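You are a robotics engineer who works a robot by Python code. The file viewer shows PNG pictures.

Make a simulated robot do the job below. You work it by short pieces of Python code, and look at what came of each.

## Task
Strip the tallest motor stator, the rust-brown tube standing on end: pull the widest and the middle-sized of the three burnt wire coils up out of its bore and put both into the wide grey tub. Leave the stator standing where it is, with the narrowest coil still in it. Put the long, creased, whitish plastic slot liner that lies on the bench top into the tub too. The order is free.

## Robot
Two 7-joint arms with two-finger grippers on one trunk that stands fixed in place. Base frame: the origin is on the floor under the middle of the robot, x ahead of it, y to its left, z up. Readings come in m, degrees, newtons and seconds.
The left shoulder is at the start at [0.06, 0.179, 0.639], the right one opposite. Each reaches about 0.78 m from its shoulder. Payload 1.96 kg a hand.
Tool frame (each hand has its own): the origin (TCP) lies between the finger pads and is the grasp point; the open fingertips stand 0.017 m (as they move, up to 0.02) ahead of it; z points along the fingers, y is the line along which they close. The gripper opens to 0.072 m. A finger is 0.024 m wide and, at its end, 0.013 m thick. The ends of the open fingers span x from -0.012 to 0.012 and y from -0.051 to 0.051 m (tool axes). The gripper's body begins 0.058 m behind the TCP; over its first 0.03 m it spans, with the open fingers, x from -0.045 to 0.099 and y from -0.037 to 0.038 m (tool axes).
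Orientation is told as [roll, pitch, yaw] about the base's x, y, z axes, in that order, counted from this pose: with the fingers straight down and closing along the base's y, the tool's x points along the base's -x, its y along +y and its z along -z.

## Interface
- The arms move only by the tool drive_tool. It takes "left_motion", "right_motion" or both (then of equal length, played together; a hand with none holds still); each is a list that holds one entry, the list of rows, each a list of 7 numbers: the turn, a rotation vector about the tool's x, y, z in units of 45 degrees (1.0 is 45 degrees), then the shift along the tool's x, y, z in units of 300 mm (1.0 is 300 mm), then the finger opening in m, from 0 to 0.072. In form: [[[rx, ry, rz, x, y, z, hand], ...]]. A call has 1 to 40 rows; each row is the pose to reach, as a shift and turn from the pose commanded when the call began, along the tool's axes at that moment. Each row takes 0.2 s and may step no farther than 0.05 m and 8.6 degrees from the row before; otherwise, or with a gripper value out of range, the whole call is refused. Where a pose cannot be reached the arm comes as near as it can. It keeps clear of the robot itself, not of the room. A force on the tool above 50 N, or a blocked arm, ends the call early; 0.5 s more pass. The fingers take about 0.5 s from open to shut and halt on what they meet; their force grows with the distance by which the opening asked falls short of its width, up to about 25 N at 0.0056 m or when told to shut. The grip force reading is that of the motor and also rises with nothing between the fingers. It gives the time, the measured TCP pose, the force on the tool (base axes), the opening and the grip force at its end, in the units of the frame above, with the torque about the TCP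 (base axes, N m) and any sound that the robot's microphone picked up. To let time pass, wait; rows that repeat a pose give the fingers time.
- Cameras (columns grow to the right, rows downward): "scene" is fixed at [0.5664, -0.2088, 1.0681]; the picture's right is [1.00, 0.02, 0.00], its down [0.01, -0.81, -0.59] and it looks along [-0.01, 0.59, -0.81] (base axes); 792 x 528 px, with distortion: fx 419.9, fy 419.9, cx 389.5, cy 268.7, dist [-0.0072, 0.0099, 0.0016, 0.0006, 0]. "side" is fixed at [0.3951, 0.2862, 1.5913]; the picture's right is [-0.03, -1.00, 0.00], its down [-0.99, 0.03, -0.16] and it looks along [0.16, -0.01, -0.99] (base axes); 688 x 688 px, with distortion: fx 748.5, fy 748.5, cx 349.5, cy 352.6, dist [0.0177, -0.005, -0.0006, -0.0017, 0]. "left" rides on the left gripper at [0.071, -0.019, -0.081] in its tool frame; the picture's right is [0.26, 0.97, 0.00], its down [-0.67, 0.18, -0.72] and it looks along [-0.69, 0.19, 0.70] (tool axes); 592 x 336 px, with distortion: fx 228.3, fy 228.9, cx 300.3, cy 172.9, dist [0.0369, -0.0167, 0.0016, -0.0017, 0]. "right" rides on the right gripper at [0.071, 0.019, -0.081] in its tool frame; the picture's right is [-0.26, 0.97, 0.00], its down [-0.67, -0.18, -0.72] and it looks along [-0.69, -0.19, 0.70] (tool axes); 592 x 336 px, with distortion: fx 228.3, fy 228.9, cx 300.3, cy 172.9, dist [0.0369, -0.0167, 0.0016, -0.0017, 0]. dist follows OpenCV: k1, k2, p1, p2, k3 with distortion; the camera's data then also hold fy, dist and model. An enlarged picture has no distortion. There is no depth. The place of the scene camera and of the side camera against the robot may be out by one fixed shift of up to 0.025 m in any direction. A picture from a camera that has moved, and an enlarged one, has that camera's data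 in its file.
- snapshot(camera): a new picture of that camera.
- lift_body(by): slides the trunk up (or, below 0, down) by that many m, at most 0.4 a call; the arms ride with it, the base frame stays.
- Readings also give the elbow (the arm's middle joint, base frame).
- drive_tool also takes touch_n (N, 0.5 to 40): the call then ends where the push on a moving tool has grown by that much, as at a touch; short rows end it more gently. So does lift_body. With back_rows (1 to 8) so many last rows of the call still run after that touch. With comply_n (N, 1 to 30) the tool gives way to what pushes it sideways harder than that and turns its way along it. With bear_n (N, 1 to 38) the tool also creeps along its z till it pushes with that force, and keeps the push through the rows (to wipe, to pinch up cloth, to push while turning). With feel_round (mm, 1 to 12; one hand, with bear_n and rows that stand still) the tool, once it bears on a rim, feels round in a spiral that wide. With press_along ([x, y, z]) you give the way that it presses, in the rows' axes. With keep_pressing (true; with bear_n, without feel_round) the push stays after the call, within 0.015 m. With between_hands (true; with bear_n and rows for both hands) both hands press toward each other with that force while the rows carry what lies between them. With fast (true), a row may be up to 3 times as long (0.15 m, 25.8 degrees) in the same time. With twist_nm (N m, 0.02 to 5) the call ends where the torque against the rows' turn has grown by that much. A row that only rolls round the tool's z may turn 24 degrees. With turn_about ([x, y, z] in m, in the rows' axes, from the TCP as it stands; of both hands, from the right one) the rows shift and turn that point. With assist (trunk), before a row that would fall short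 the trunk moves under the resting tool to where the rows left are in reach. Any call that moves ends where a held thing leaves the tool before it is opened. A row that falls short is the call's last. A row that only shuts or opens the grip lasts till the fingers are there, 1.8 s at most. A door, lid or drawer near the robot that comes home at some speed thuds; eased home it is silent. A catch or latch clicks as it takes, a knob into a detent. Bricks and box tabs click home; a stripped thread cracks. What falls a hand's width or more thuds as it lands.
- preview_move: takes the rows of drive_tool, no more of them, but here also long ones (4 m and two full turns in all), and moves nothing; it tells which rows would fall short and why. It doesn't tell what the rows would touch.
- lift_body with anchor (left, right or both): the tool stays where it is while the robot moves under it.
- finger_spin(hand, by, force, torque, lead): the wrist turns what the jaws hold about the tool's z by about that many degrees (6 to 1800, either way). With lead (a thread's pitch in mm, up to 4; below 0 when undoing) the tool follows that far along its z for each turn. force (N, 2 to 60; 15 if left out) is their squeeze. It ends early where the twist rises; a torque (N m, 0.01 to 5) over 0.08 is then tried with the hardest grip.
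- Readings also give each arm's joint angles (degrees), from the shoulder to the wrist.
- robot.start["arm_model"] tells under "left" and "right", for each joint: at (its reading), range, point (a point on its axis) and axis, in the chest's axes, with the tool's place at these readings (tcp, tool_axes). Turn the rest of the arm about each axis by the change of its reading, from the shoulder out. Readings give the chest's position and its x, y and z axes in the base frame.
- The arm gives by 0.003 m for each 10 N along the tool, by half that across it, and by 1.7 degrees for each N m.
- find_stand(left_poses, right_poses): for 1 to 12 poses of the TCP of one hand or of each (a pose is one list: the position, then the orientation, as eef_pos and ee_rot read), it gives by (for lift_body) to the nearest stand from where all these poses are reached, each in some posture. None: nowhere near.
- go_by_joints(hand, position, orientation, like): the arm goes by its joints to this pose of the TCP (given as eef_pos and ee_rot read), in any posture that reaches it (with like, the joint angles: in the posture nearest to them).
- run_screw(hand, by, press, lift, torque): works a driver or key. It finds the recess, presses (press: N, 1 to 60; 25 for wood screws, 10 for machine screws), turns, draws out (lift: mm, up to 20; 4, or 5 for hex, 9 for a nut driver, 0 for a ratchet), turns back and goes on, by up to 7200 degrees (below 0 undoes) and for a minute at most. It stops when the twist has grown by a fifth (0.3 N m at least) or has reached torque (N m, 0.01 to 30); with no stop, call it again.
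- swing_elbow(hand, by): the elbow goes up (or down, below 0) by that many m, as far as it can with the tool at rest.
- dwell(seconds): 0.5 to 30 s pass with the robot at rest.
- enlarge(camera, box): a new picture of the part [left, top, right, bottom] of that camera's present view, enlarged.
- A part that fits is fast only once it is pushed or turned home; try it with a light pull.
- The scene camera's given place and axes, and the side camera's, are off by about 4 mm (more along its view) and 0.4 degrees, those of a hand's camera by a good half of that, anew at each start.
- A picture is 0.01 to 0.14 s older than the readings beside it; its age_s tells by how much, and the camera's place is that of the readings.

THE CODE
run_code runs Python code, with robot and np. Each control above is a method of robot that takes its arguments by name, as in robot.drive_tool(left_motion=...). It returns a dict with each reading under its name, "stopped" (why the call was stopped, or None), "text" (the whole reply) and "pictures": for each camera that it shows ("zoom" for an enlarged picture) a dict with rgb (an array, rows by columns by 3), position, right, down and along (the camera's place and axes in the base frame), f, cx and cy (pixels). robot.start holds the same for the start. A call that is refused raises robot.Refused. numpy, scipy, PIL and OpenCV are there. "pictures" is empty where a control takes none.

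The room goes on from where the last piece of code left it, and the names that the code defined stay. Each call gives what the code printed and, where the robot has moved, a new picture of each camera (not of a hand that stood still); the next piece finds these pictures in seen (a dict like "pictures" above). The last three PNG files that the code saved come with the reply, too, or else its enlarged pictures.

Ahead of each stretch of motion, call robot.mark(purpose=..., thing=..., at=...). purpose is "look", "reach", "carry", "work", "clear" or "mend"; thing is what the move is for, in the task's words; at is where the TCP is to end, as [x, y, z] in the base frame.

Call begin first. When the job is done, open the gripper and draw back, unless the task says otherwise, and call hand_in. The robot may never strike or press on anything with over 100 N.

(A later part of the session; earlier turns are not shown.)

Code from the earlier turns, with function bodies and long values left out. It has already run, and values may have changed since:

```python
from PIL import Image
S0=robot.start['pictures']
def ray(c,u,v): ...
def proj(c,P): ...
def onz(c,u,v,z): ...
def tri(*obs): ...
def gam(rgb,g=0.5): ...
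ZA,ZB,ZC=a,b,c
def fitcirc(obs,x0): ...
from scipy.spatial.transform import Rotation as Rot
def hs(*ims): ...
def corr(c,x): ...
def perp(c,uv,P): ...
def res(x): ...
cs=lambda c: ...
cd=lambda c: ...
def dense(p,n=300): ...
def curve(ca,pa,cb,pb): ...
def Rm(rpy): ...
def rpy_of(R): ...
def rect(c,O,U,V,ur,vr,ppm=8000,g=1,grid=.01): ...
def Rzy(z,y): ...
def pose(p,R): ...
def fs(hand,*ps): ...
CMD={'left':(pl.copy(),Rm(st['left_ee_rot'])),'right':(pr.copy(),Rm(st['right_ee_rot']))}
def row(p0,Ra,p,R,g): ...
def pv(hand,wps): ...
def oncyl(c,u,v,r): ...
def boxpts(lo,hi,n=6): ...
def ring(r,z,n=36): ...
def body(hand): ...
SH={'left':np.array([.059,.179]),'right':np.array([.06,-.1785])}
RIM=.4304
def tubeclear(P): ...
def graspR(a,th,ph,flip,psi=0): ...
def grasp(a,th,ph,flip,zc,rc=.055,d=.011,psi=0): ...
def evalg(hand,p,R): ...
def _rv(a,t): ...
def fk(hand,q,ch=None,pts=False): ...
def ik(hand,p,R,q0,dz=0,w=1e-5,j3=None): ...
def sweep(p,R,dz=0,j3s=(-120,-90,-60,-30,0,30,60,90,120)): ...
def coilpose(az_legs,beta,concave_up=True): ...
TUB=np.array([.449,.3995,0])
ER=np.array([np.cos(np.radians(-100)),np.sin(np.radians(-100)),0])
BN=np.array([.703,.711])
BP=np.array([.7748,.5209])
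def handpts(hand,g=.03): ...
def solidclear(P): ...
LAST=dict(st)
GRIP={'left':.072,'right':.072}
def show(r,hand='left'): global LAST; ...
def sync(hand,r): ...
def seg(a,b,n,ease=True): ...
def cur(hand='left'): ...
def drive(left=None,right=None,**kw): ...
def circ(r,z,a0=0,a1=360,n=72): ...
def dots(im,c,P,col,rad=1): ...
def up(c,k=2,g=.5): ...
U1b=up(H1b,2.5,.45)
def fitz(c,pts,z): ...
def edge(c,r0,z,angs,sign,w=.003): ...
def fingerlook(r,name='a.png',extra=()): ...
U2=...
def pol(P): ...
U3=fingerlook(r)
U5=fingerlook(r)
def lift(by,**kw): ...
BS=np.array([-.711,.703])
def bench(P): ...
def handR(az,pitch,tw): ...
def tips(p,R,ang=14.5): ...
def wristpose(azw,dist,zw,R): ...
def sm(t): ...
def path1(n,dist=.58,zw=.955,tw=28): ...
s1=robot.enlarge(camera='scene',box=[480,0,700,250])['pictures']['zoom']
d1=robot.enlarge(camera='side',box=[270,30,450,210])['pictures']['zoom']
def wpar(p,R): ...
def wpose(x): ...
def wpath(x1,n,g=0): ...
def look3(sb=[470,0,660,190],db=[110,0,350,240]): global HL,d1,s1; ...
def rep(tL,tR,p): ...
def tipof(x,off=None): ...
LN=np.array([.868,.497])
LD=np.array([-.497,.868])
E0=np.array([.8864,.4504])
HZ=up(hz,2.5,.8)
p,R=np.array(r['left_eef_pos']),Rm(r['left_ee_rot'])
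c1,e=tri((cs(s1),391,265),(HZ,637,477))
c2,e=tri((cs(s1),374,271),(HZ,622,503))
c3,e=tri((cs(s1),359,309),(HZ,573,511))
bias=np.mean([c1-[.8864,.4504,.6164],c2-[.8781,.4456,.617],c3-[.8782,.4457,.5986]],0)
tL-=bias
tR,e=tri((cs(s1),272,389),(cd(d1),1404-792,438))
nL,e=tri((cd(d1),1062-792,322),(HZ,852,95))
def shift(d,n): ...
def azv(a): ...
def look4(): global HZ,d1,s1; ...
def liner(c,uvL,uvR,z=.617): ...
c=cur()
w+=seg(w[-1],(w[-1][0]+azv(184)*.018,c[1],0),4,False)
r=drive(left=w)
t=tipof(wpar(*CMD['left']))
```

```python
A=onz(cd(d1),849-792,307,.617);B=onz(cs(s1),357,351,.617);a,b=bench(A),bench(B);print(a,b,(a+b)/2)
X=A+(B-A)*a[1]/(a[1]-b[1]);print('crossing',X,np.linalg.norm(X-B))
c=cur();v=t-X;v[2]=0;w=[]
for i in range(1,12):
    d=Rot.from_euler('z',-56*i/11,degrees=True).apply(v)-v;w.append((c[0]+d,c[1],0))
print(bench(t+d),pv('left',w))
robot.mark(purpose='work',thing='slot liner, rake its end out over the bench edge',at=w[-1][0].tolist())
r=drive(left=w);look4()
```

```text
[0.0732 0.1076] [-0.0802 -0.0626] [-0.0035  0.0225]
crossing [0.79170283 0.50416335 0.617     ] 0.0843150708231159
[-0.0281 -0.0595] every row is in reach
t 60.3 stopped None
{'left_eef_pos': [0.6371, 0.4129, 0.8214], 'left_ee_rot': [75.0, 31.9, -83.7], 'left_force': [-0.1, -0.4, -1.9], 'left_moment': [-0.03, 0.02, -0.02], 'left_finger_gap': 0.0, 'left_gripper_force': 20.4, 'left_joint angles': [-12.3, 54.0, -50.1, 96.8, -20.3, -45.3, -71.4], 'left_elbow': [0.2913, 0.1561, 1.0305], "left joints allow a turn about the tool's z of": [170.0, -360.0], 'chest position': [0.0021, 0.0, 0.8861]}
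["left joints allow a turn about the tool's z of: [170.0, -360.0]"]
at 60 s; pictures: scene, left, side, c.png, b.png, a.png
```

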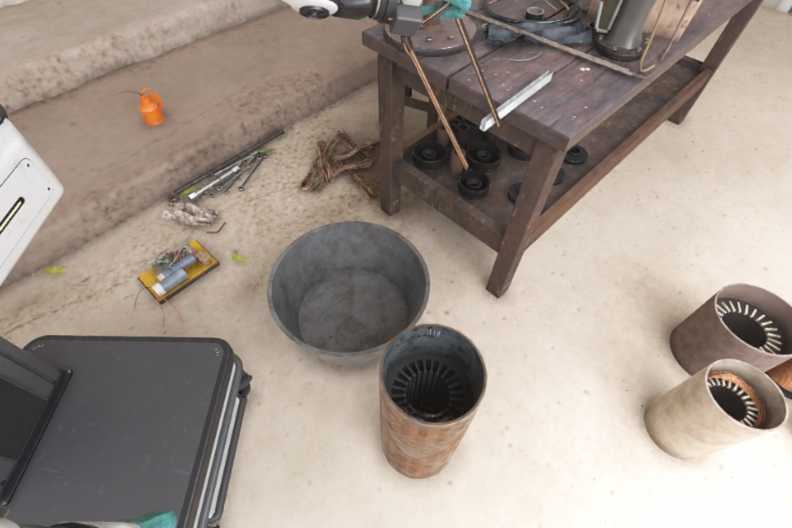

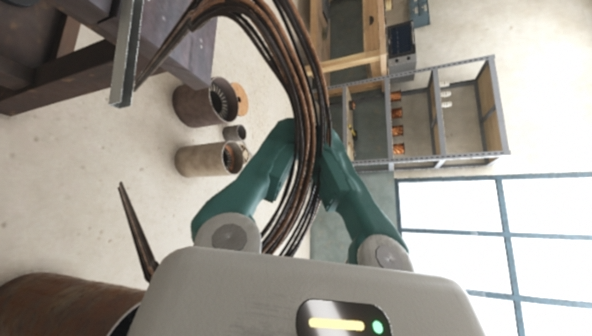

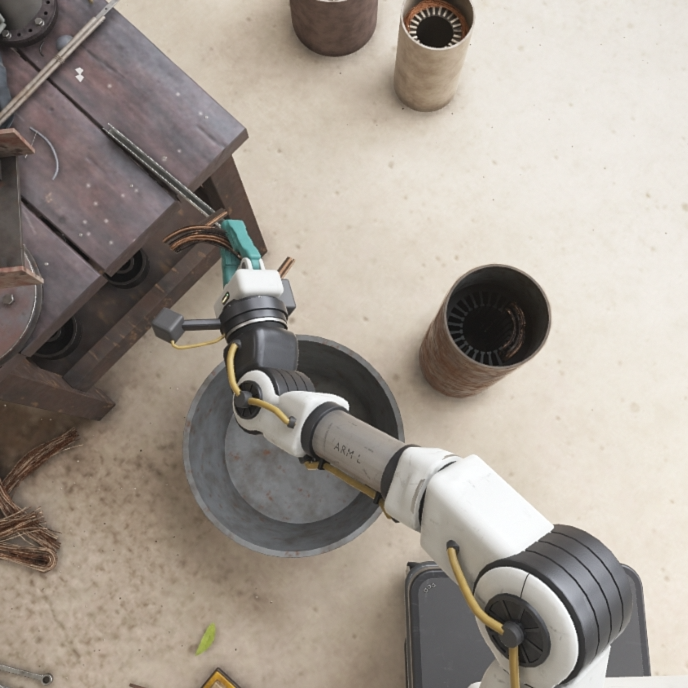

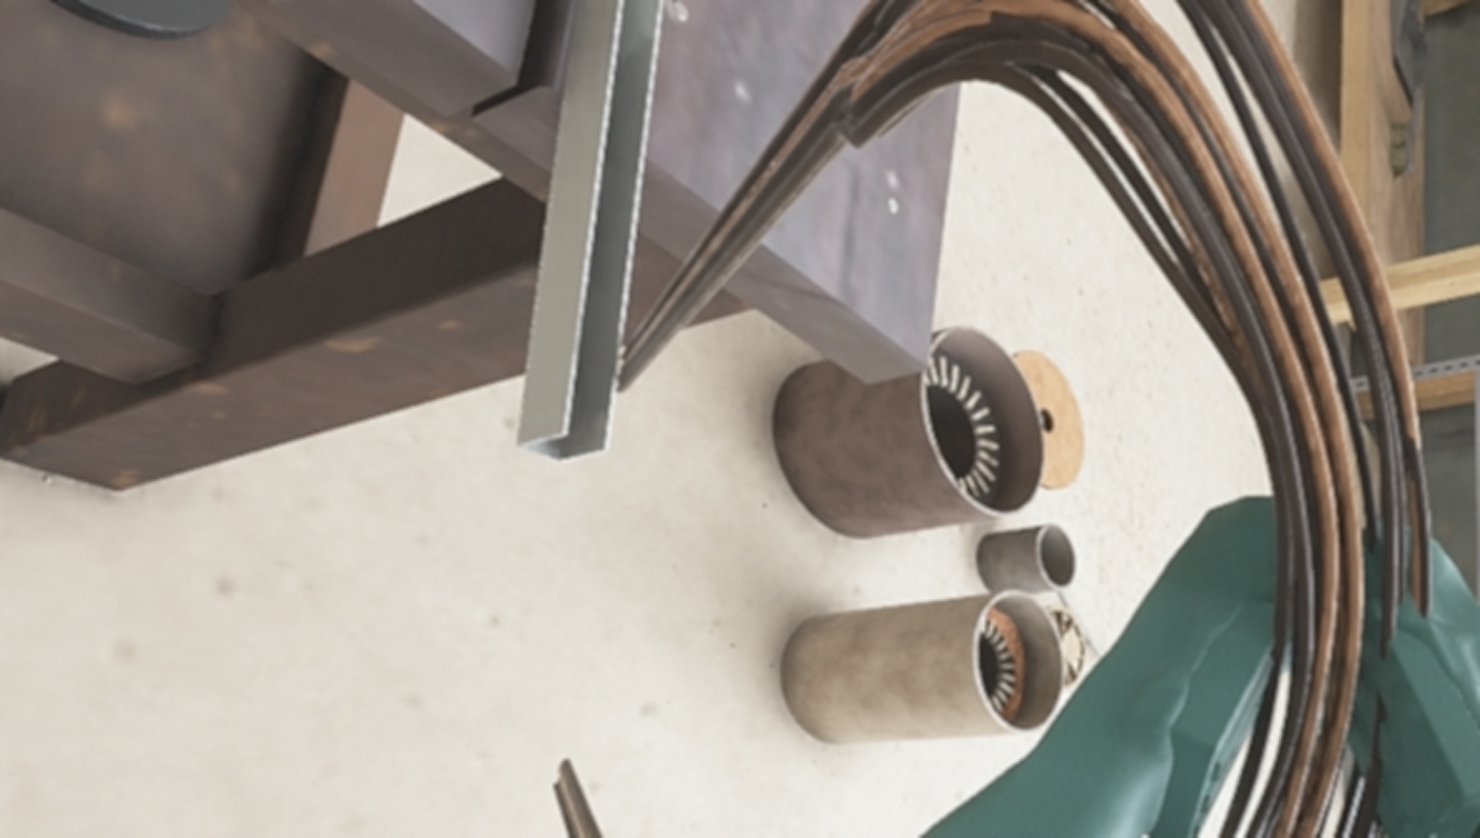

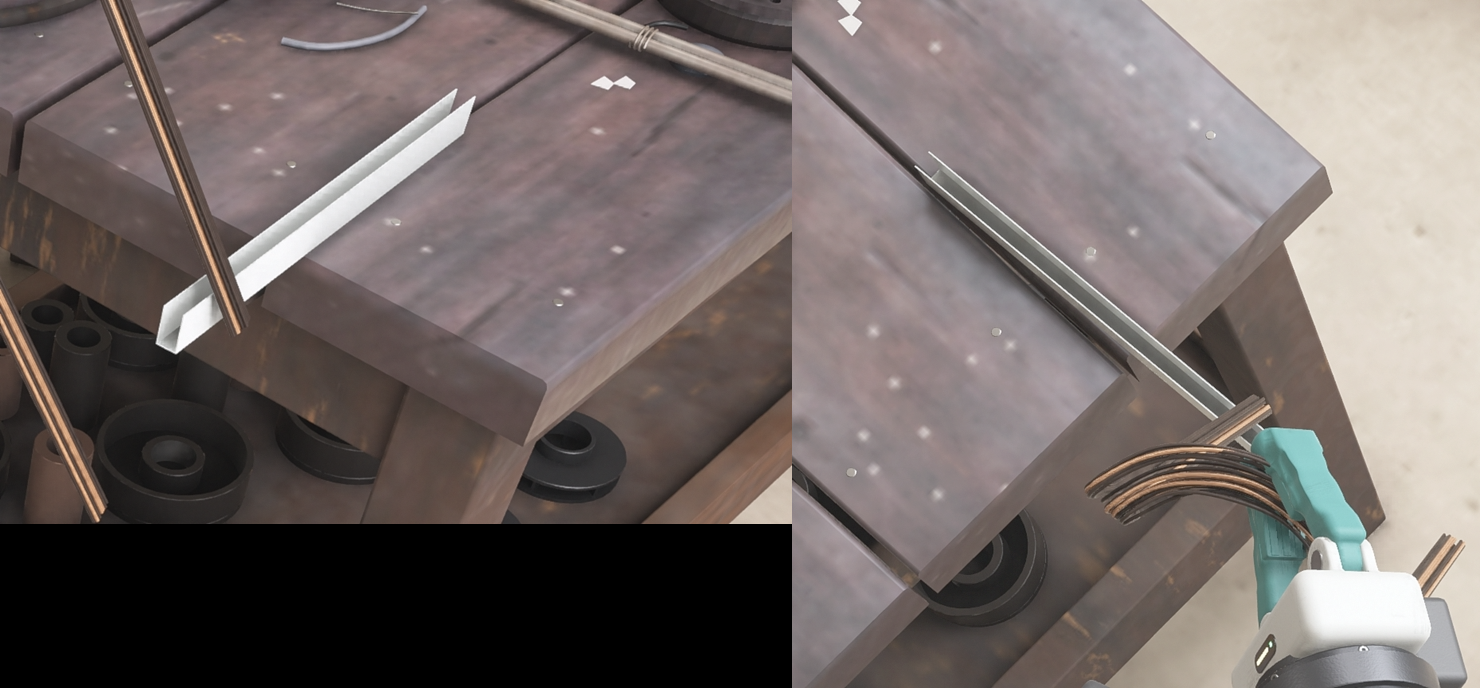

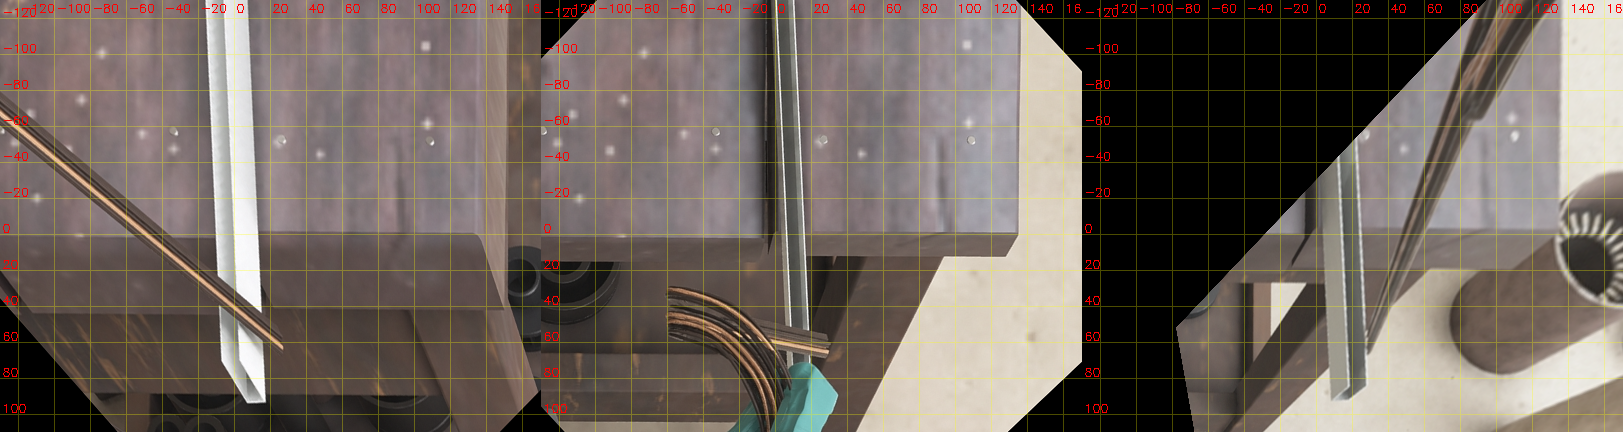

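```python
LA,LB=liner(cs(s1),(466,92),(173,310))
print('base corner',tri((cs(seen['scene']),226,341),(cd(S0['side']),414,572)))
def hpar(p,R): e=rpy_of(R);return np.r_[p,e[2]+90,90-e[0],e[1]]
from scipy.interpolate import PchipInterpolator
def hpath(keys,ts,n,g=None):
    K=np.vstack([np.r_[hpar(*CMD['left']),GRIP['left']]]+[np.r_[k,GRIP['left'] if g is None else g][:7] for k in keys])
    f=PchipInterpolator(np.r_[-1,0,ts,2],np.vstack([K[:1],K,K[-1:]]))
    return [(x[:3],handR(*x[3:6]),float(np.clip(x[6],0,.072))) for x in f(np.arange(1,n+1)/n)]
h0=hpar(*CMD['left']);AL=-30
k1=h0.copy();k1[:2]+=-BS*.02-BN*.03
k2=h0.copy();k2[:2]+=-BS*.025-BN*.075;k2[2]-=.01;k2[3:]+=[-3,5,-4]
pt=TUB+azv(AL)*.075+[0,0,.56]
w=hpath([k1,k2,np.r_[pt,AL,72,0]],[.18,.34,1],24)
q=np.array(LAST['left_joint angles'])
for p,R,g in w[3::4]:
    q,e=ik('left',p,R,q,.248);print(np.round(p,3),np.round(q),round(e,4))
for a in(30,60,88):
    p=TUB+azv(AL)*(.135-.25*np.sin(np.radians(a)))+[0,0,.017+.25*np.cos(np.radians(min(a,79)))]
    q,e=ik('left',p,handR(AL,min(90,62+a/3),0),q,-.018);print(np.round(p,3),np.round(q),round(e,4))
v=pv('left',w);print(v)
if v.startswith('every'):
    robot.mark(purpose='carry',thing='widest coil, into the grey tub',at=(TUB-azv(AL)*.11+[0,0,.065]).tolist())
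    r=drive(left=w)
```

```text
L [0.8718 0.6154 0.617 ] [-0.0025  0.1353] R [0.7176 0.4457 0.617 ] [-0.0122 -0.0937] len 0.2293 com [-0.00735  0.0208 ] gamma 87.6 reach 0.7105
base corner (array([0.21439056, 0.1899622 , 0.25363495]), [0.005231428769453803, 0.005231428769453729])
[0.634 0.38  0.823] [-18.  52. -51. 101. -17. -44. -74.] 0.0
[0.606 0.342 0.813] [-24.  45. -51. 110. -19. -42. -74.] 0.0
[0.577 0.345 0.767] [-17.  43. -46. 112. -37. -40. -62.] 0.0
[0.547 0.352 0.68 ] [-10.  53. -43. 106. -65. -43. -41.] 0.0
[0.523 0.359 0.597] [ -6.  68. -45.  92. -85. -50. -25.] 0.0
[0.514 0.362 0.56 ] [ -5.  76. -46.  84. -92. -53. -19.] 0.0
[0.458 0.394 0.234] [  2.  82. -42.  86. -84. -52. -33.] 0.0
[0.378 0.44  0.142] [  9.  97. -42.  78. -83. -46. -36.] 0.0
[0.35  0.457 0.065] [ 14. 114. -46.  58. -89. -41. -21.] 0.0
every row is in reach
t 66.1 stopped None
{'left_eef_pos': [0.5121, 0.3633, 0.5576], 'left_ee_rot': [18.2, 0.2, -120.0], 'left_force': [0.8, 0.5, -0.6], 'left_moment': [-0.03, -0.01, -0.02], 'left_finger_gap': 0.0, 'left_gripper_force': 20.1, 'left_joint angles': [-0.6, 71.6, -39.2, 85.1, -97.4, -48.4, -19.2], 'left_elbow': [0.3248, 0.1977, 0.948], "left joints allow a turn about the tool's z of": [180.0, -190.0], 'chest position': [0.002, 0.0, 0.8861]}
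["left joints allow a turn about the tool's z of: [180.0, -190.0]"]
at 66 s; pictures: scene, left, side
```

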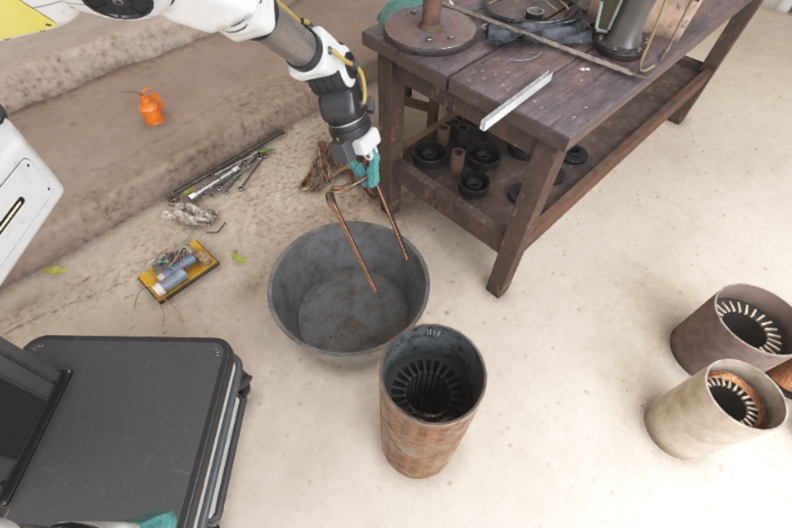

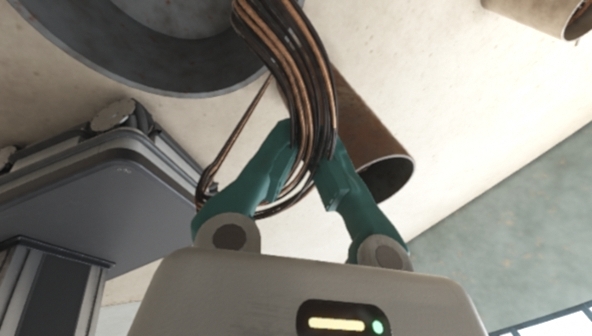

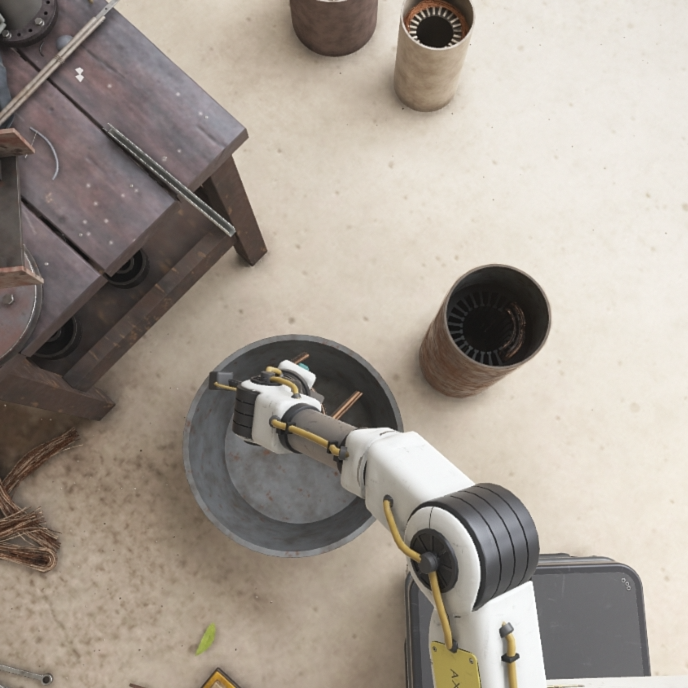

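```python
p=np.array(r['left_eef_pos'])
tL,e=tri((cs(seen['scene']),407,259),(cd(seen['side']),309,355));print(e)
tR,e=tri((cs(seen['scene']),376,291),(cd(seen['side']),360,393));print(e)
rep(tL,tR,p);rad=[np.linalg.norm((t-TUB)[:2]) for t in(tL,tR)];print(rad)
OM=(tL+tR)/2-p;print(OM,np.linalg.norm(OM))
if max(rad)<.153: r=lift(-.266)
```

```text
[0.0003498521582396663, 0.0003498521582395318]
[0.0013229239689899735, 0.0013229239689902016]
L [0.5915 0.3604 0.3225] off [ 0.0794 -0.0029 -0.2351] |0.0794| az -2 reach 0.5625 bench [ 0.0175 -0.243 ]
R [0.5247 0.2759 0.3203] off [ 0.0126 -0.0874 -0.2373] |0.0883| az -82 reach 0.4757 bench [ 0.0056 -0.35  ]
span 0.1076 coil az -38 tilt 1.2
[np.float64(0.1477303038909616), np.float64(0.14494598809720088)]
[ 0.04599948 -0.04515262 -0.23623772] 0.24487338376801263
t 69.8 stopped None
{'left_eef_pos': [0.5129, 0.3644, 0.2929], 'left_ee_rot': [18.2, 0.2, -120.0], 'left_force': [1.1, 0.2, -0.5], 'left_moment': [0.02, -0.02, -0.02], 'left_finger_gap': 0.0, 'left_gripper_force': 20.4, 'left_joint angles': [-0.5, 71.5, -39.1, 85.1, -97.6, -48.3, -19.2], 'left_elbow': [0.3246, 0.198, 0.6821], 'chest position': [0.0011, 0.0006, 0.6208]}
['trunk travel left (down, up): [-0.166, 0.824]']
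at 70 s; pictures: scene, right, left, side
```

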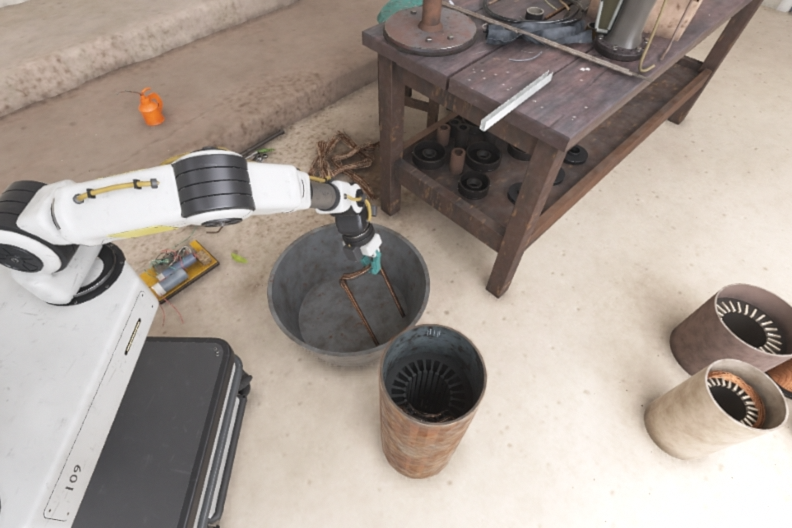

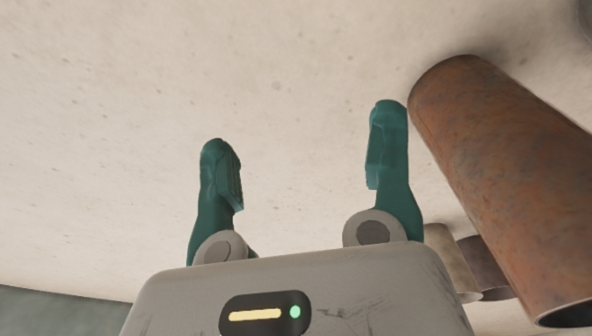

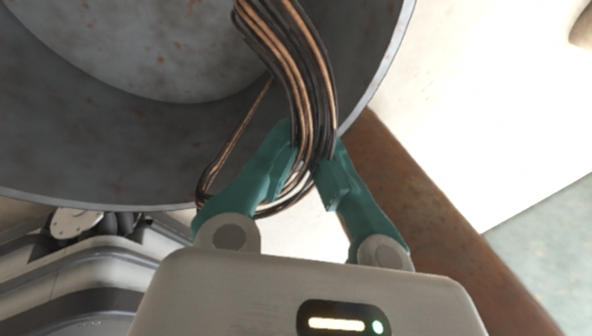

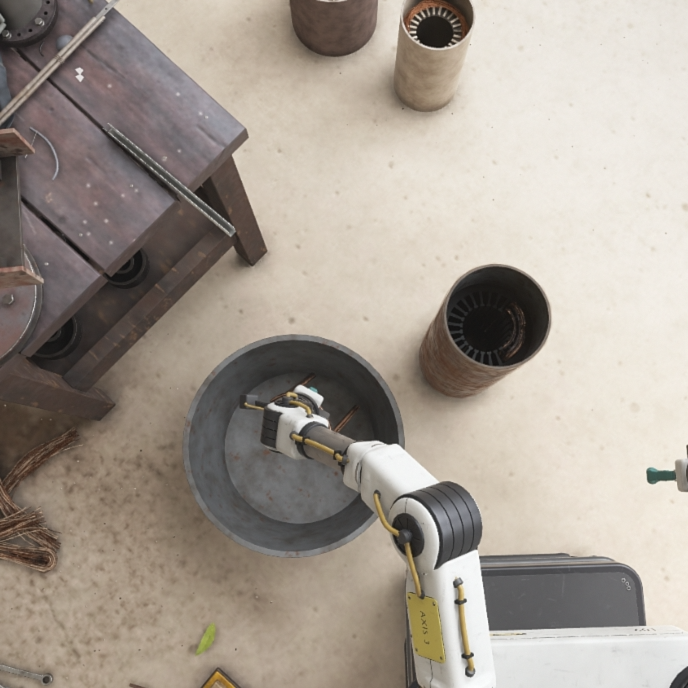

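```python
def laypath(tipm,rad,az,aend,n,pitch0):
    keys=[];As=np.linspace(17,aend,6)
    for i,a in enumerate(As):
        p=tipm-azv(az)*rad*np.sin(np.radians(a))+[0,0,rad*np.cos(np.radians(a))]
        keys.append(np.r_[p,az,pitch0+(88-pitch0)*(i+1)/6,0])
    return hpath(keys,np.linspace(.25,1,6),n)
def tubclear(p,R,g=.03):
    P=handpts('left',g)@R.T+p;rr=np.linalg.norm((P-TUB)[:,:2],axis=1);zz=np.clip(P[:,2],.014,.175);rw=.157+(zz-.014)/.161*.04
    return float(np.where(P[:,2]>.175,np.hypot(rw-rr,P[:,2]-.175),rw-rr).min())
w=laypath(np.array([.557,.320,.016]),.244,-38,78,20,72)
print(w[-1][0],min(tubclear(p,R) for p,R,g in w));v=pv('left',w);print(v)
if v.startswith('every'):
    robot.mark(purpose='carry',thing='widest coil, into the grey tub',at=w[-1][0].tolist())
    r=drive(left=w)
    s1=robot.enlarge(camera='scene',box=[250,200,450,380])['pictures']['zoom'];d1=robot.enlarge(camera='side',box=[175,325,415,565])['pictures']['zoom']
    Image.fromarray(hs(gam(s1['rgb'],.7),gam(d1['rgb'],.7))).save('b.png')
```

```text
[0.36892704 0.4669387  0.06673045] 0.01778054690318595
every row is in reach
t 74.3 stopped None
{'left_eef_pos': [0.3701, 0.4673, 0.0642], 'left_ee_rot': [2.0, 0.2, -128.1], 'left_force': [-0.2, 0.0, 0.3], 'left_moment': [-0.02, 0.02, -0.02], 'left_finger_gap': 0.0, 'left_gripper_force': 20.3, 'left_joint angles': [20.6, 113.5, -42.3, 48.9, -100.0, -40.1, -24.3], 'left_elbow': [0.2724, 0.2858, 0.4884], "left joints allow a turn about the tool's z of": [150.0, -100.0], 'chest position': [0.0008, 0.0008, 0.6208]}
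["left joints allow a turn about the tool's z of: [150.0, -100.0]"]
at 74 s; pictures: scene, left, side, b.png
```

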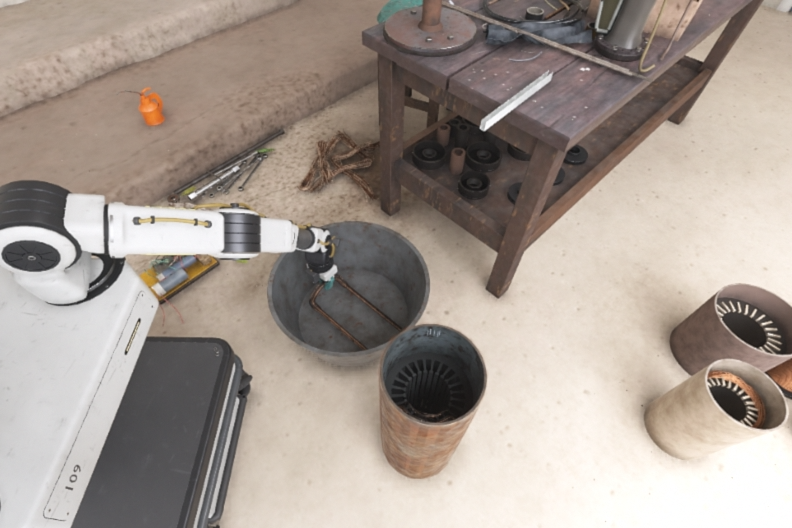

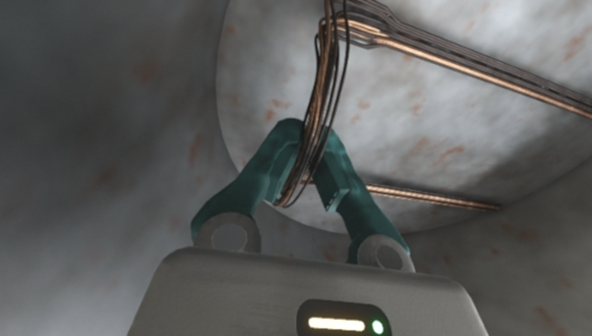

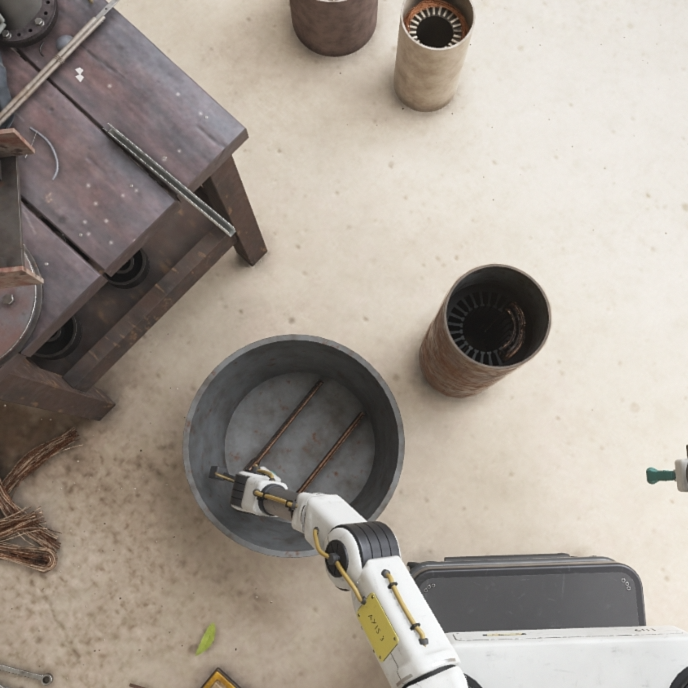

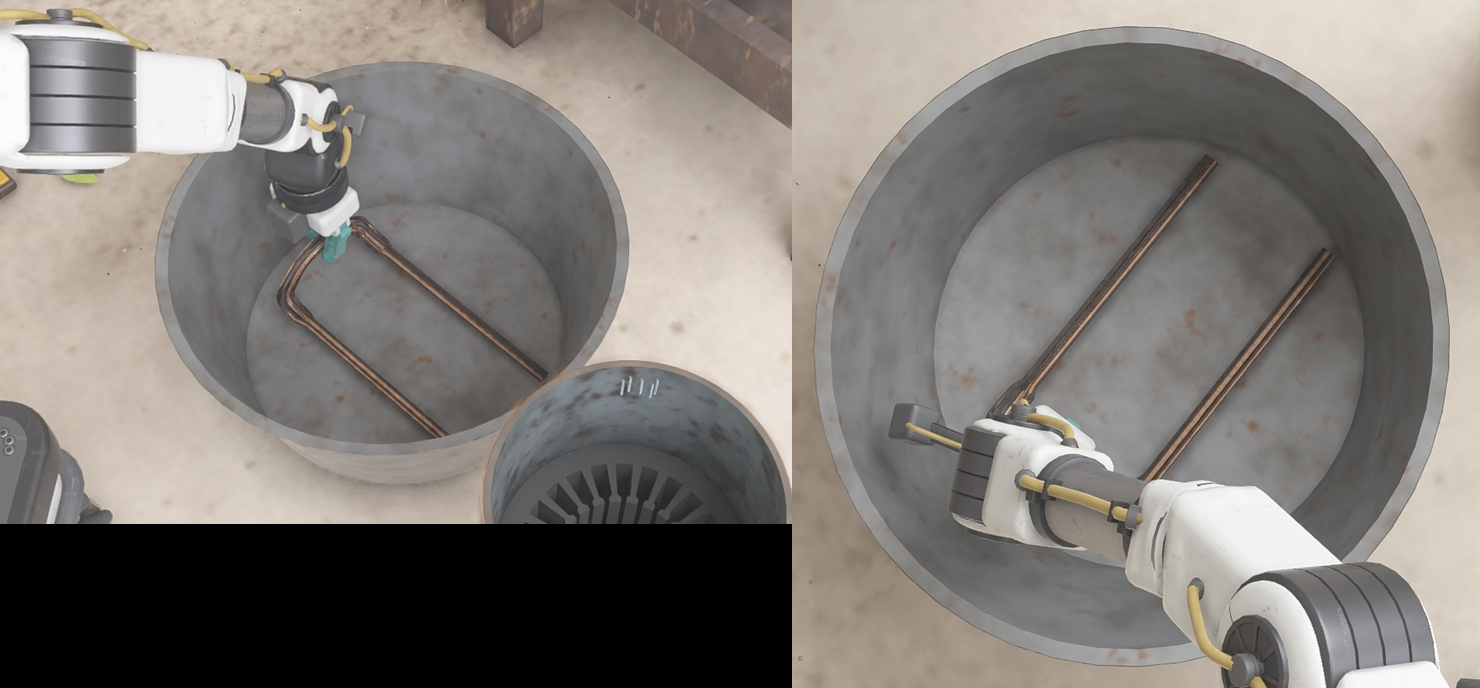

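```python
for nm,obs in[('wide t1',[(U2,823,165),(U1b,937,218),(U3,920,300),(cd(ZB),530,255)]),('wide t2',[(U2,802,466),(U1b,945,430),(U3,857,655),(cd(ZB),553,395)]),
  ('mid t1',[(U2,553,205),(U1b,775,260),(U3,606,335),(cd(ZB),427,335)]),('mid t2',[(U1b,772,425),(U5,483,375),(U3,575,565),(cd(ZB),412,475)])]:
    P,e=tri(*obs);print(nm,pol(P),np.round(e,4))
pg2,Rg2=grasp(-100,18,9,1,.3465,rc=.0525,d=.007);print(pg2,evalg('left',pg2,Rg2))
c=cur();robot.mark(purpose='clear',thing='widest coil',at=(c[0]+[0,0,.15]).tolist())
h0=hpar(*CMD['left']);pp=pg2-ER*.014+[0,0,.115];h3=hpar(pp,Rg2)
if h3[3]>90:h3[3]-=360
print(h3)
k1=h0.copy();k1[2]+=.04
k2=h0.copy();k2[:3]=[.42,.41,.27];k2[3]-=8
k3=h3.copy();k3[:3]=[.575,.15,.495];k3[3:]=h3[3:]*.8+h0[3:]*.2
k4=h3.copy();k4[:3]=pp+[-.005,.012,.018]
GRIP['left']=.024
w=hpath([k1,k2,k3,k4,h3],[.13,.36,.72,.9,1],25)
GRIP['left']=0
print([round(evalg('left',p,R)[0]['white'],3) for p,R,g in w[-8:]],[round(solidclear(handpts('left',.024)@R.T+p),3) for p,R,g in w[-10:]],min(tubclear(p,R) for p,R,g in w))
print(max(np.linalg.norm(w[i+1][0]-w[i][0]) for i in range(len(w)-1)))
v=pv('left',w);print(v)
```

```text
wide t1 r 0.0631 a -72 z 0.3645 [0.0008 0.0013 0.0004 0.0009]
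wide t2 r 0.0631 a -99 z 0.3652 [0.0017 0.0021 0.0024 0.0009]
mid t1 r 0.0435 a -80 z 0.3437 [0.0004 0.0013 0.0016 0.0013]
mid t2 r 0.0471 a -114 z 0.3343 [0.0022 0.0025 0.0037 0.0042]
[0.61702808 0.00628514 0.35308313] ({'white': 0.0055, 'box': 0.0054, 'ring': 0.0178, 'cam': 0.0064, 'stalk': 0.016}, 0.5517636356885219)
[ 6.19459152e-01  2.00724504e-02  4.68083128e-01 -9.73349187e+01
  7.18102390e+01  8.14402585e+00]
[0.127, 0.117, 0.106, 0.102, 0.102, 0.1, 0.093, 0.089] [np.float64(0.068), np.float64(0.053), np.float64(0.049), np.float64(0.039), np.float64(0.034), np.float64(0.032), np.float64(0.029), np.float64(0.024), np.float64(0.015), np.float64(0.009)] 0.01914742129748412
0.04932084041738976
every row is in reach
at 74 s; pictures: scene, side
```

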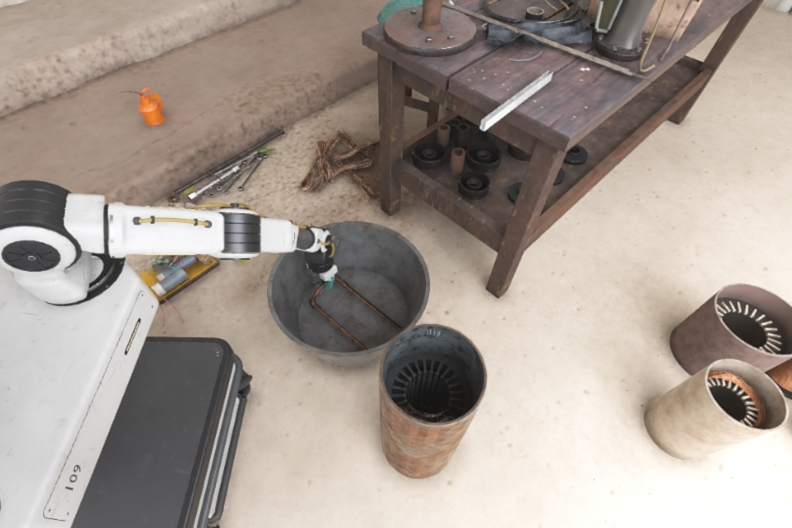

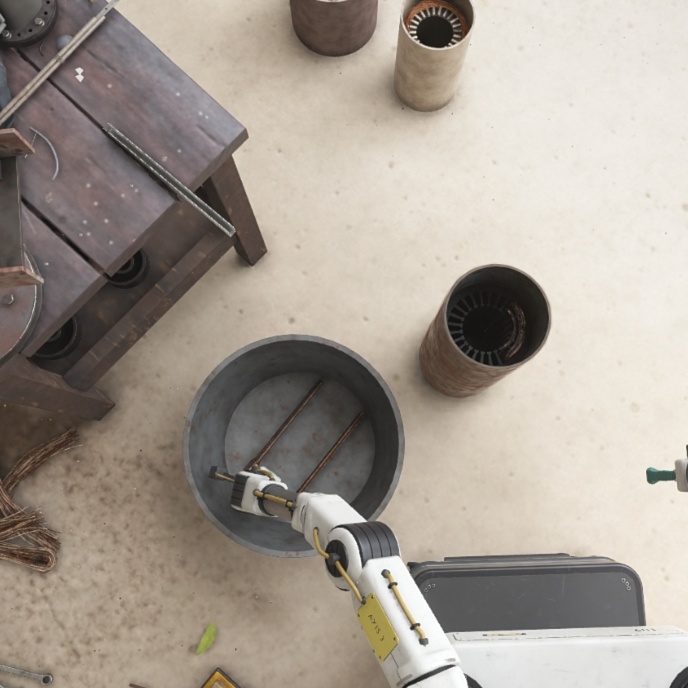

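```python
MA=robot.enlarge(camera='scene',box=[395,390,465,430])['pictures']['zoom']
MB=robot.enlarge(camera='side',box=[470,295,540,365])['pictures']['zoom']
Image.fromarray(hs(gam(MA['rgb'],.45),gam(MB['rgb'],.45))).save('b.png')
c=cur();robot.mark(purpose='clear',thing='widest coil',at=c[0].tolist())
r=drive(left=[(c[0],c[1],.024)])
w=hpath([k1,k2,k3,k4,h3],[.13,.36,.72,.9,1],26)
robot.mark(purpose='reach',thing='middle-sized burnt wire coil',at=pg2.tolist())
r=drive(left=w)
M1=up(robot.enlarge(camera='left',box=[130,0,370,140])['pictures']['zoom'],2.5,.45);Image.fromarray(M1['rgb']).save('a.png')
```

```text
t 75.6 stopped None
{'left_eef_pos': [0.3698, 0.4673, 0.0635], 'left_ee_rot': [2.0, 0.1, -128.1], 'left_force': [0.3, -0.1, 0.0], 'left_mean force': [-0.21, 0.0, -0.62], 'left_moment': [0.0, 0.03, -0.03], 'left_finger_gap': 0.0241, 'left_gripper_force': 0.1, 'left_joint angles': [20.8, 113.7, -42.6, 48.4, -100.2, -40.3, -23.9], 'left_elbow': [0.2721, 0.2827, 0.4883], "left joints allow a turn about the tool's z of": [150.0, -80.0], 'chest position': [0.0008, 0.0008, 0.6208]}
["left joints allow a turn about the tool's z of: [150.0, -80.0]"]
t 81.2 stopped None
{'left_eef_pos': [0.6183, 0.0216, 0.4645], 'left_ee_rot': [18.3, 8.1, 172.6], 'left_force': [0.1, -0.6, 0.9], 'left_moment': [0.07, 0.04, -0.03], 'left_finger_gap': 0.0241, 'left_gripper_force': 0.1, 'left_joint angles': [-30.0, 64.4, -43.2, 55.7, -118.8, -70.3, -21.6], 'left_elbow': [0.2902, 0.0729, 0.7133], "left joints allow a turn about the tool's z of": [160.0, -190.0], 'chest position': [0.0003, -0.0017, 0.6171]}
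["left joints allow a turn about the tool's z of: [160.0, -190.0]"]
at 81 s; pictures: scene, left, side, b.png, a.png
```

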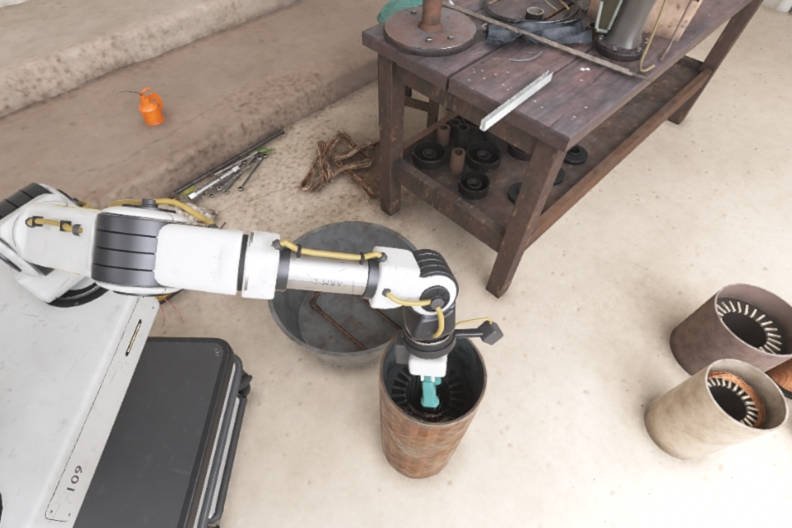

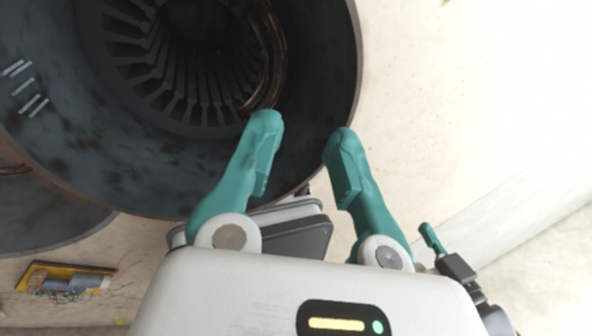

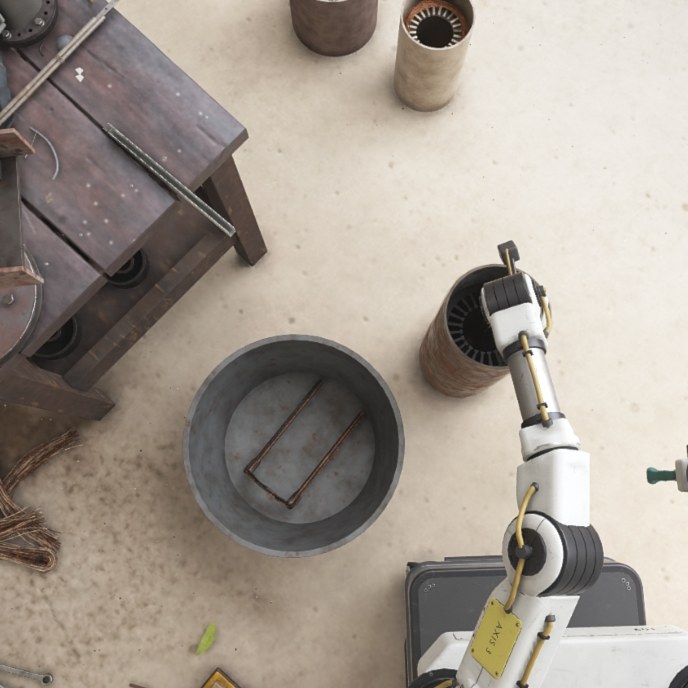

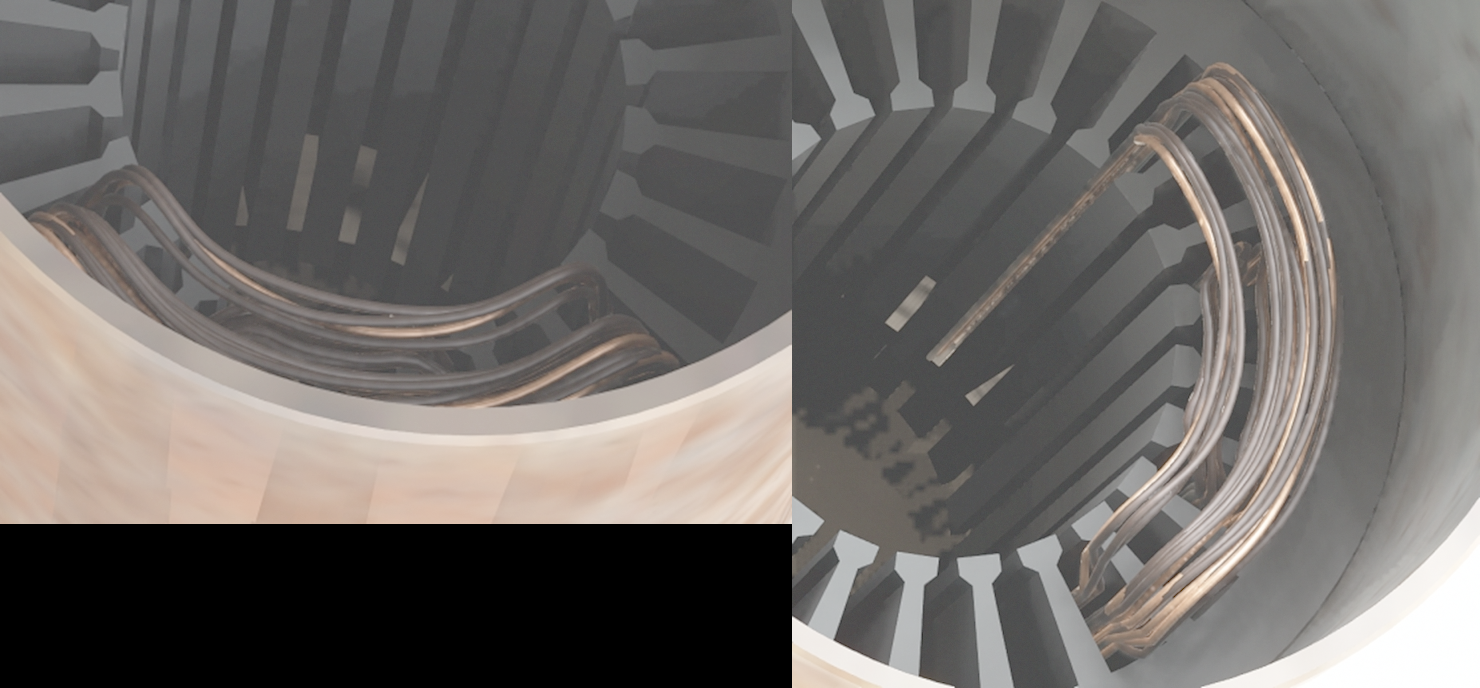

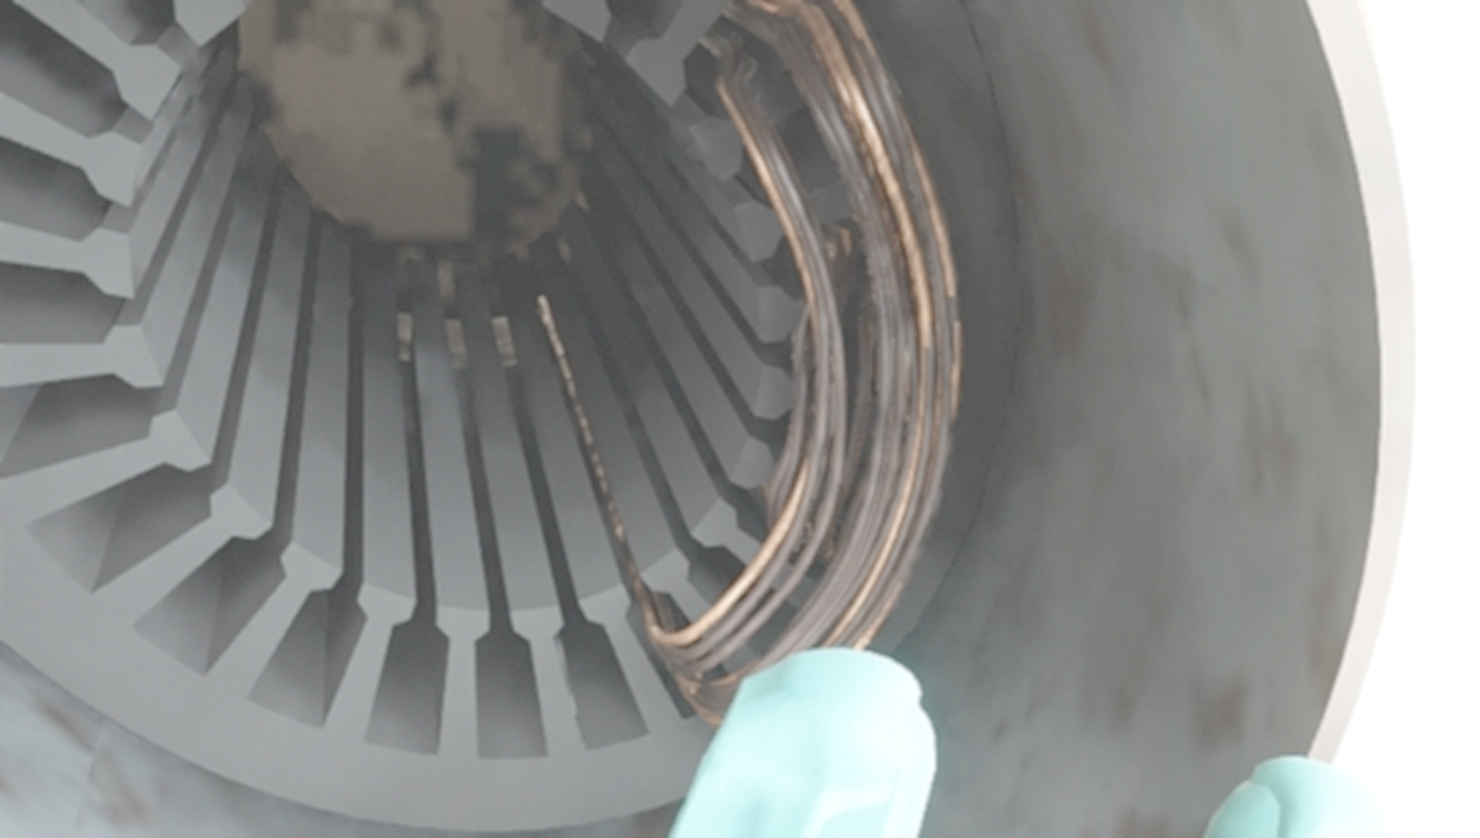

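```python
curve(cs(MA),[(135,170),(200,240),(300,293),(400,311),(480,305),(560,272)],cd(MB),[(u-792,v) for u,v in[(1160,132),(1200,190),(1224,270),(1220,380),(1195,455),(1135,512),(1100,550)]])
print()
curve(cs(MA),[(485,404),(540,385),(590,358),(630,338)],cd(MB),[(u-792,v) for u,v in[(1215,84),(1250,120),(1283,185),(1303,260)]])
for nm,obs in[('a',[(M1,926,345),(cd(MB),1304-792,261)]),('b',[(M1,953,295),(cd(MB),1321-792,222)]),('narrow leg',[(M1,838,238),(cd(MB),1250-792,248)]),('narrow corner',[(M1,765,495),(cd(MB),1187-792,418),(cs(MA),232,308),(U5,432,405)])]:
    P,e=tri(*obs);print(nm,pol(P),np.round(e,4))
curve(cs(MA),[(235,309),(270,322),(330,343),(400,350),(430,353)],cd(MB),[(u-792,v) for u,v in[(1206,280),(1207,330),(1200,380),(1189,412)]])
im=M1['rgb'].copy()
for P,col in[(circ(.079,.326),(0,255,0)),(circ(.079,RIM),(255,0,0)),(circ(.040,.326),(0,255,0)),(circ(.0525,.346,-150,-50,11),(0,255,255))]:dots(im,M1,P,col,2)
Image.fromarray(im).save('a.png');print(CMD['left'][0])
```

```text
[368. 132.] []
[388. 157.] [([0.6511, 0.0193, 0.3483], 'r 0.0438', 'a -56')]
[405. 184.] [([0.6462, 0.0168, 0.3483], 'r 0.0435', 'a -63')]
[418. 213.] [([0.641, 0.0149, 0.3484], 'r 0.0432', 'a -71')]
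[427. 244.] [([0.6355, 0.0138, 0.3488], 'r 0.0428', 'a -78')]
[433. 275.] [([0.63, 0.0133, 0.3491], 'r 0.0425', 'a -86')]
[435. 307.] [([0.6243, 0.0134, 0.3493], 'r 0.0424', 'a -93')]
[433. 339.] [([0.6189, 0.014, 0.3495], 'r 0.0424', 'a -101')]
[430. 371.] [([0.6132, 0.0152, 0.3502], 'r 0.0428', 'a -109')]
[424. 403.] [([0.6075, 0.0168, 0.3514], 'r 0.0434', 'a -116')]
[414. 433.] [([0.6019, 0.0192, 0.3532], 'r 0.0442', 'a -124')]
[399. 461.] [([0.5972, 0.0222, 0.3537], 'r 0.0447', 'a -131')]
[377. 483.] [([0.5936, 0.0259, 0.3525], 'r 0.0447', 'a -138')]
[352. 504.] [([0.5905, 0.0299, 0.3508], 'r 0.0445', 'a -145')]
[328. 525.] [([0.5879, 0.0338, 0.3481], 'r 0.0447', 'a -151')]
[308. 550.] []

[423.  84.] []
[433.  93.] [([0.6619, 0.0105, 0.3473], 'r 0.0572', 'a -52')]
[443. 102.] [([0.6602, 0.0094, 0.349], 'r 0.0571', 'a -54')]
[452. 112.] [([0.6581, 0.0082, 0.3499], 'r 0.0569', 'a -57')]
[460. 123.] [([0.6561, 0.0071, 0.3503], 'r 0.0568', 'a -59')]
[467. 134.] [([0.6541, 0.006, 0.3504], 'r 0.0567', 'a -61')]
[474. 145.] [([0.6521, 0.0049, 0.3502], 'r 0.0567', 'a -63')]
[480. 157.] [([0.6501, 0.0039, 0.3497], 'r 0.0567', 'a -66')]
[485. 170.] [([0.648, 0.003, 0.3491], 'r 0.0568', 'a -68')]
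[490. 182.] [([0.6459, 0.0022, 0.3485], 'r 0.0568', 'a -70')]
[494. 195.] [([0.6438, 0.0015, 0.348], 'r 0.0568', 'a -73')]
[498. 208.] [([0.6415, 0.0009, 0.3476], 'r 0.0568', 'a -75')]
[502. 221.] [([0.6395, 0.0004, 0.3475], 'r 0.0567', 'a -77')]
[505. 234.] []
[508. 247.] []
[511. 260.] []
a r 0.0573 a -84 z 0.3480 [0.0006 0.0006]
b r 0.0614 a -79 z 0.3491 [0.0007 0.0007]
narrow leg r 0.0540 a -76 z 0.3221 [0.0008 0.0008]
narrow corner r 0.0432 a -119 z 0.3335 [0.001  0.0019 0.0027 0.0005]
[414. 280.] [([0.6326, 0.0125, 0.3314], 'r 0.0436', 'a -82')]
[415. 289.] [([0.631, 0.0126, 0.3317], 'r 0.0433', 'a -84')]
[415. 298.] [([0.6294, 0.0127, 0.3319], 'r 0.0431', 'a -87')]
[415. 307.] [([0.6278, 0.0127, 0.3319], 'r 0.0430', 'a -89')]
[415. 316.] [([0.6262, 0.0128, 0.3318], 'r 0.0429', 'a -91')]
[415. 325.] [([0.6247, 0.0129, 0.3317], 'r 0.0428', 'a -93')]
[415. 334.] [([0.6231, 0.013, 0.3315], 'r 0.0428', 'a -95')]
[414. 343.] [([0.6216, 0.0132, 0.3313], 'r 0.0428', 'a -97')]
[413. 352.] [([0.6201, 0.0135, 0.3312], 'r 0.0428', 'a -99')]
[412. 361.] [([0.6185, 0.0138, 0.3311], 'r 0.0428', 'a -101')]
[410. 369.] [([0.617, 0.0141, 0.331], 'r 0.0427', 'a -103')]
[408. 378.] [([0.6155, 0.0145, 0.331], 'r 0.0427', 'a -105')]
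[406. 387.] [([0.6139, 0.015, 0.331], 'r 0.0426', 'a -108')]
[404. 395.] [([0.6124, 0.0156, 0.331], 'r 0.0426', 'a -110')]
[400. 404.] [([0.611, 0.0162, 0.3308], 'r 0.0425', 'a -112')]
[397. 412.] [([0.6096, 0.0168, 0.3305], 'r 0.0425', 'a -114')]
[0.61945915 0.02007245 0.46808313]
at 81 s; pictures: a.png
```

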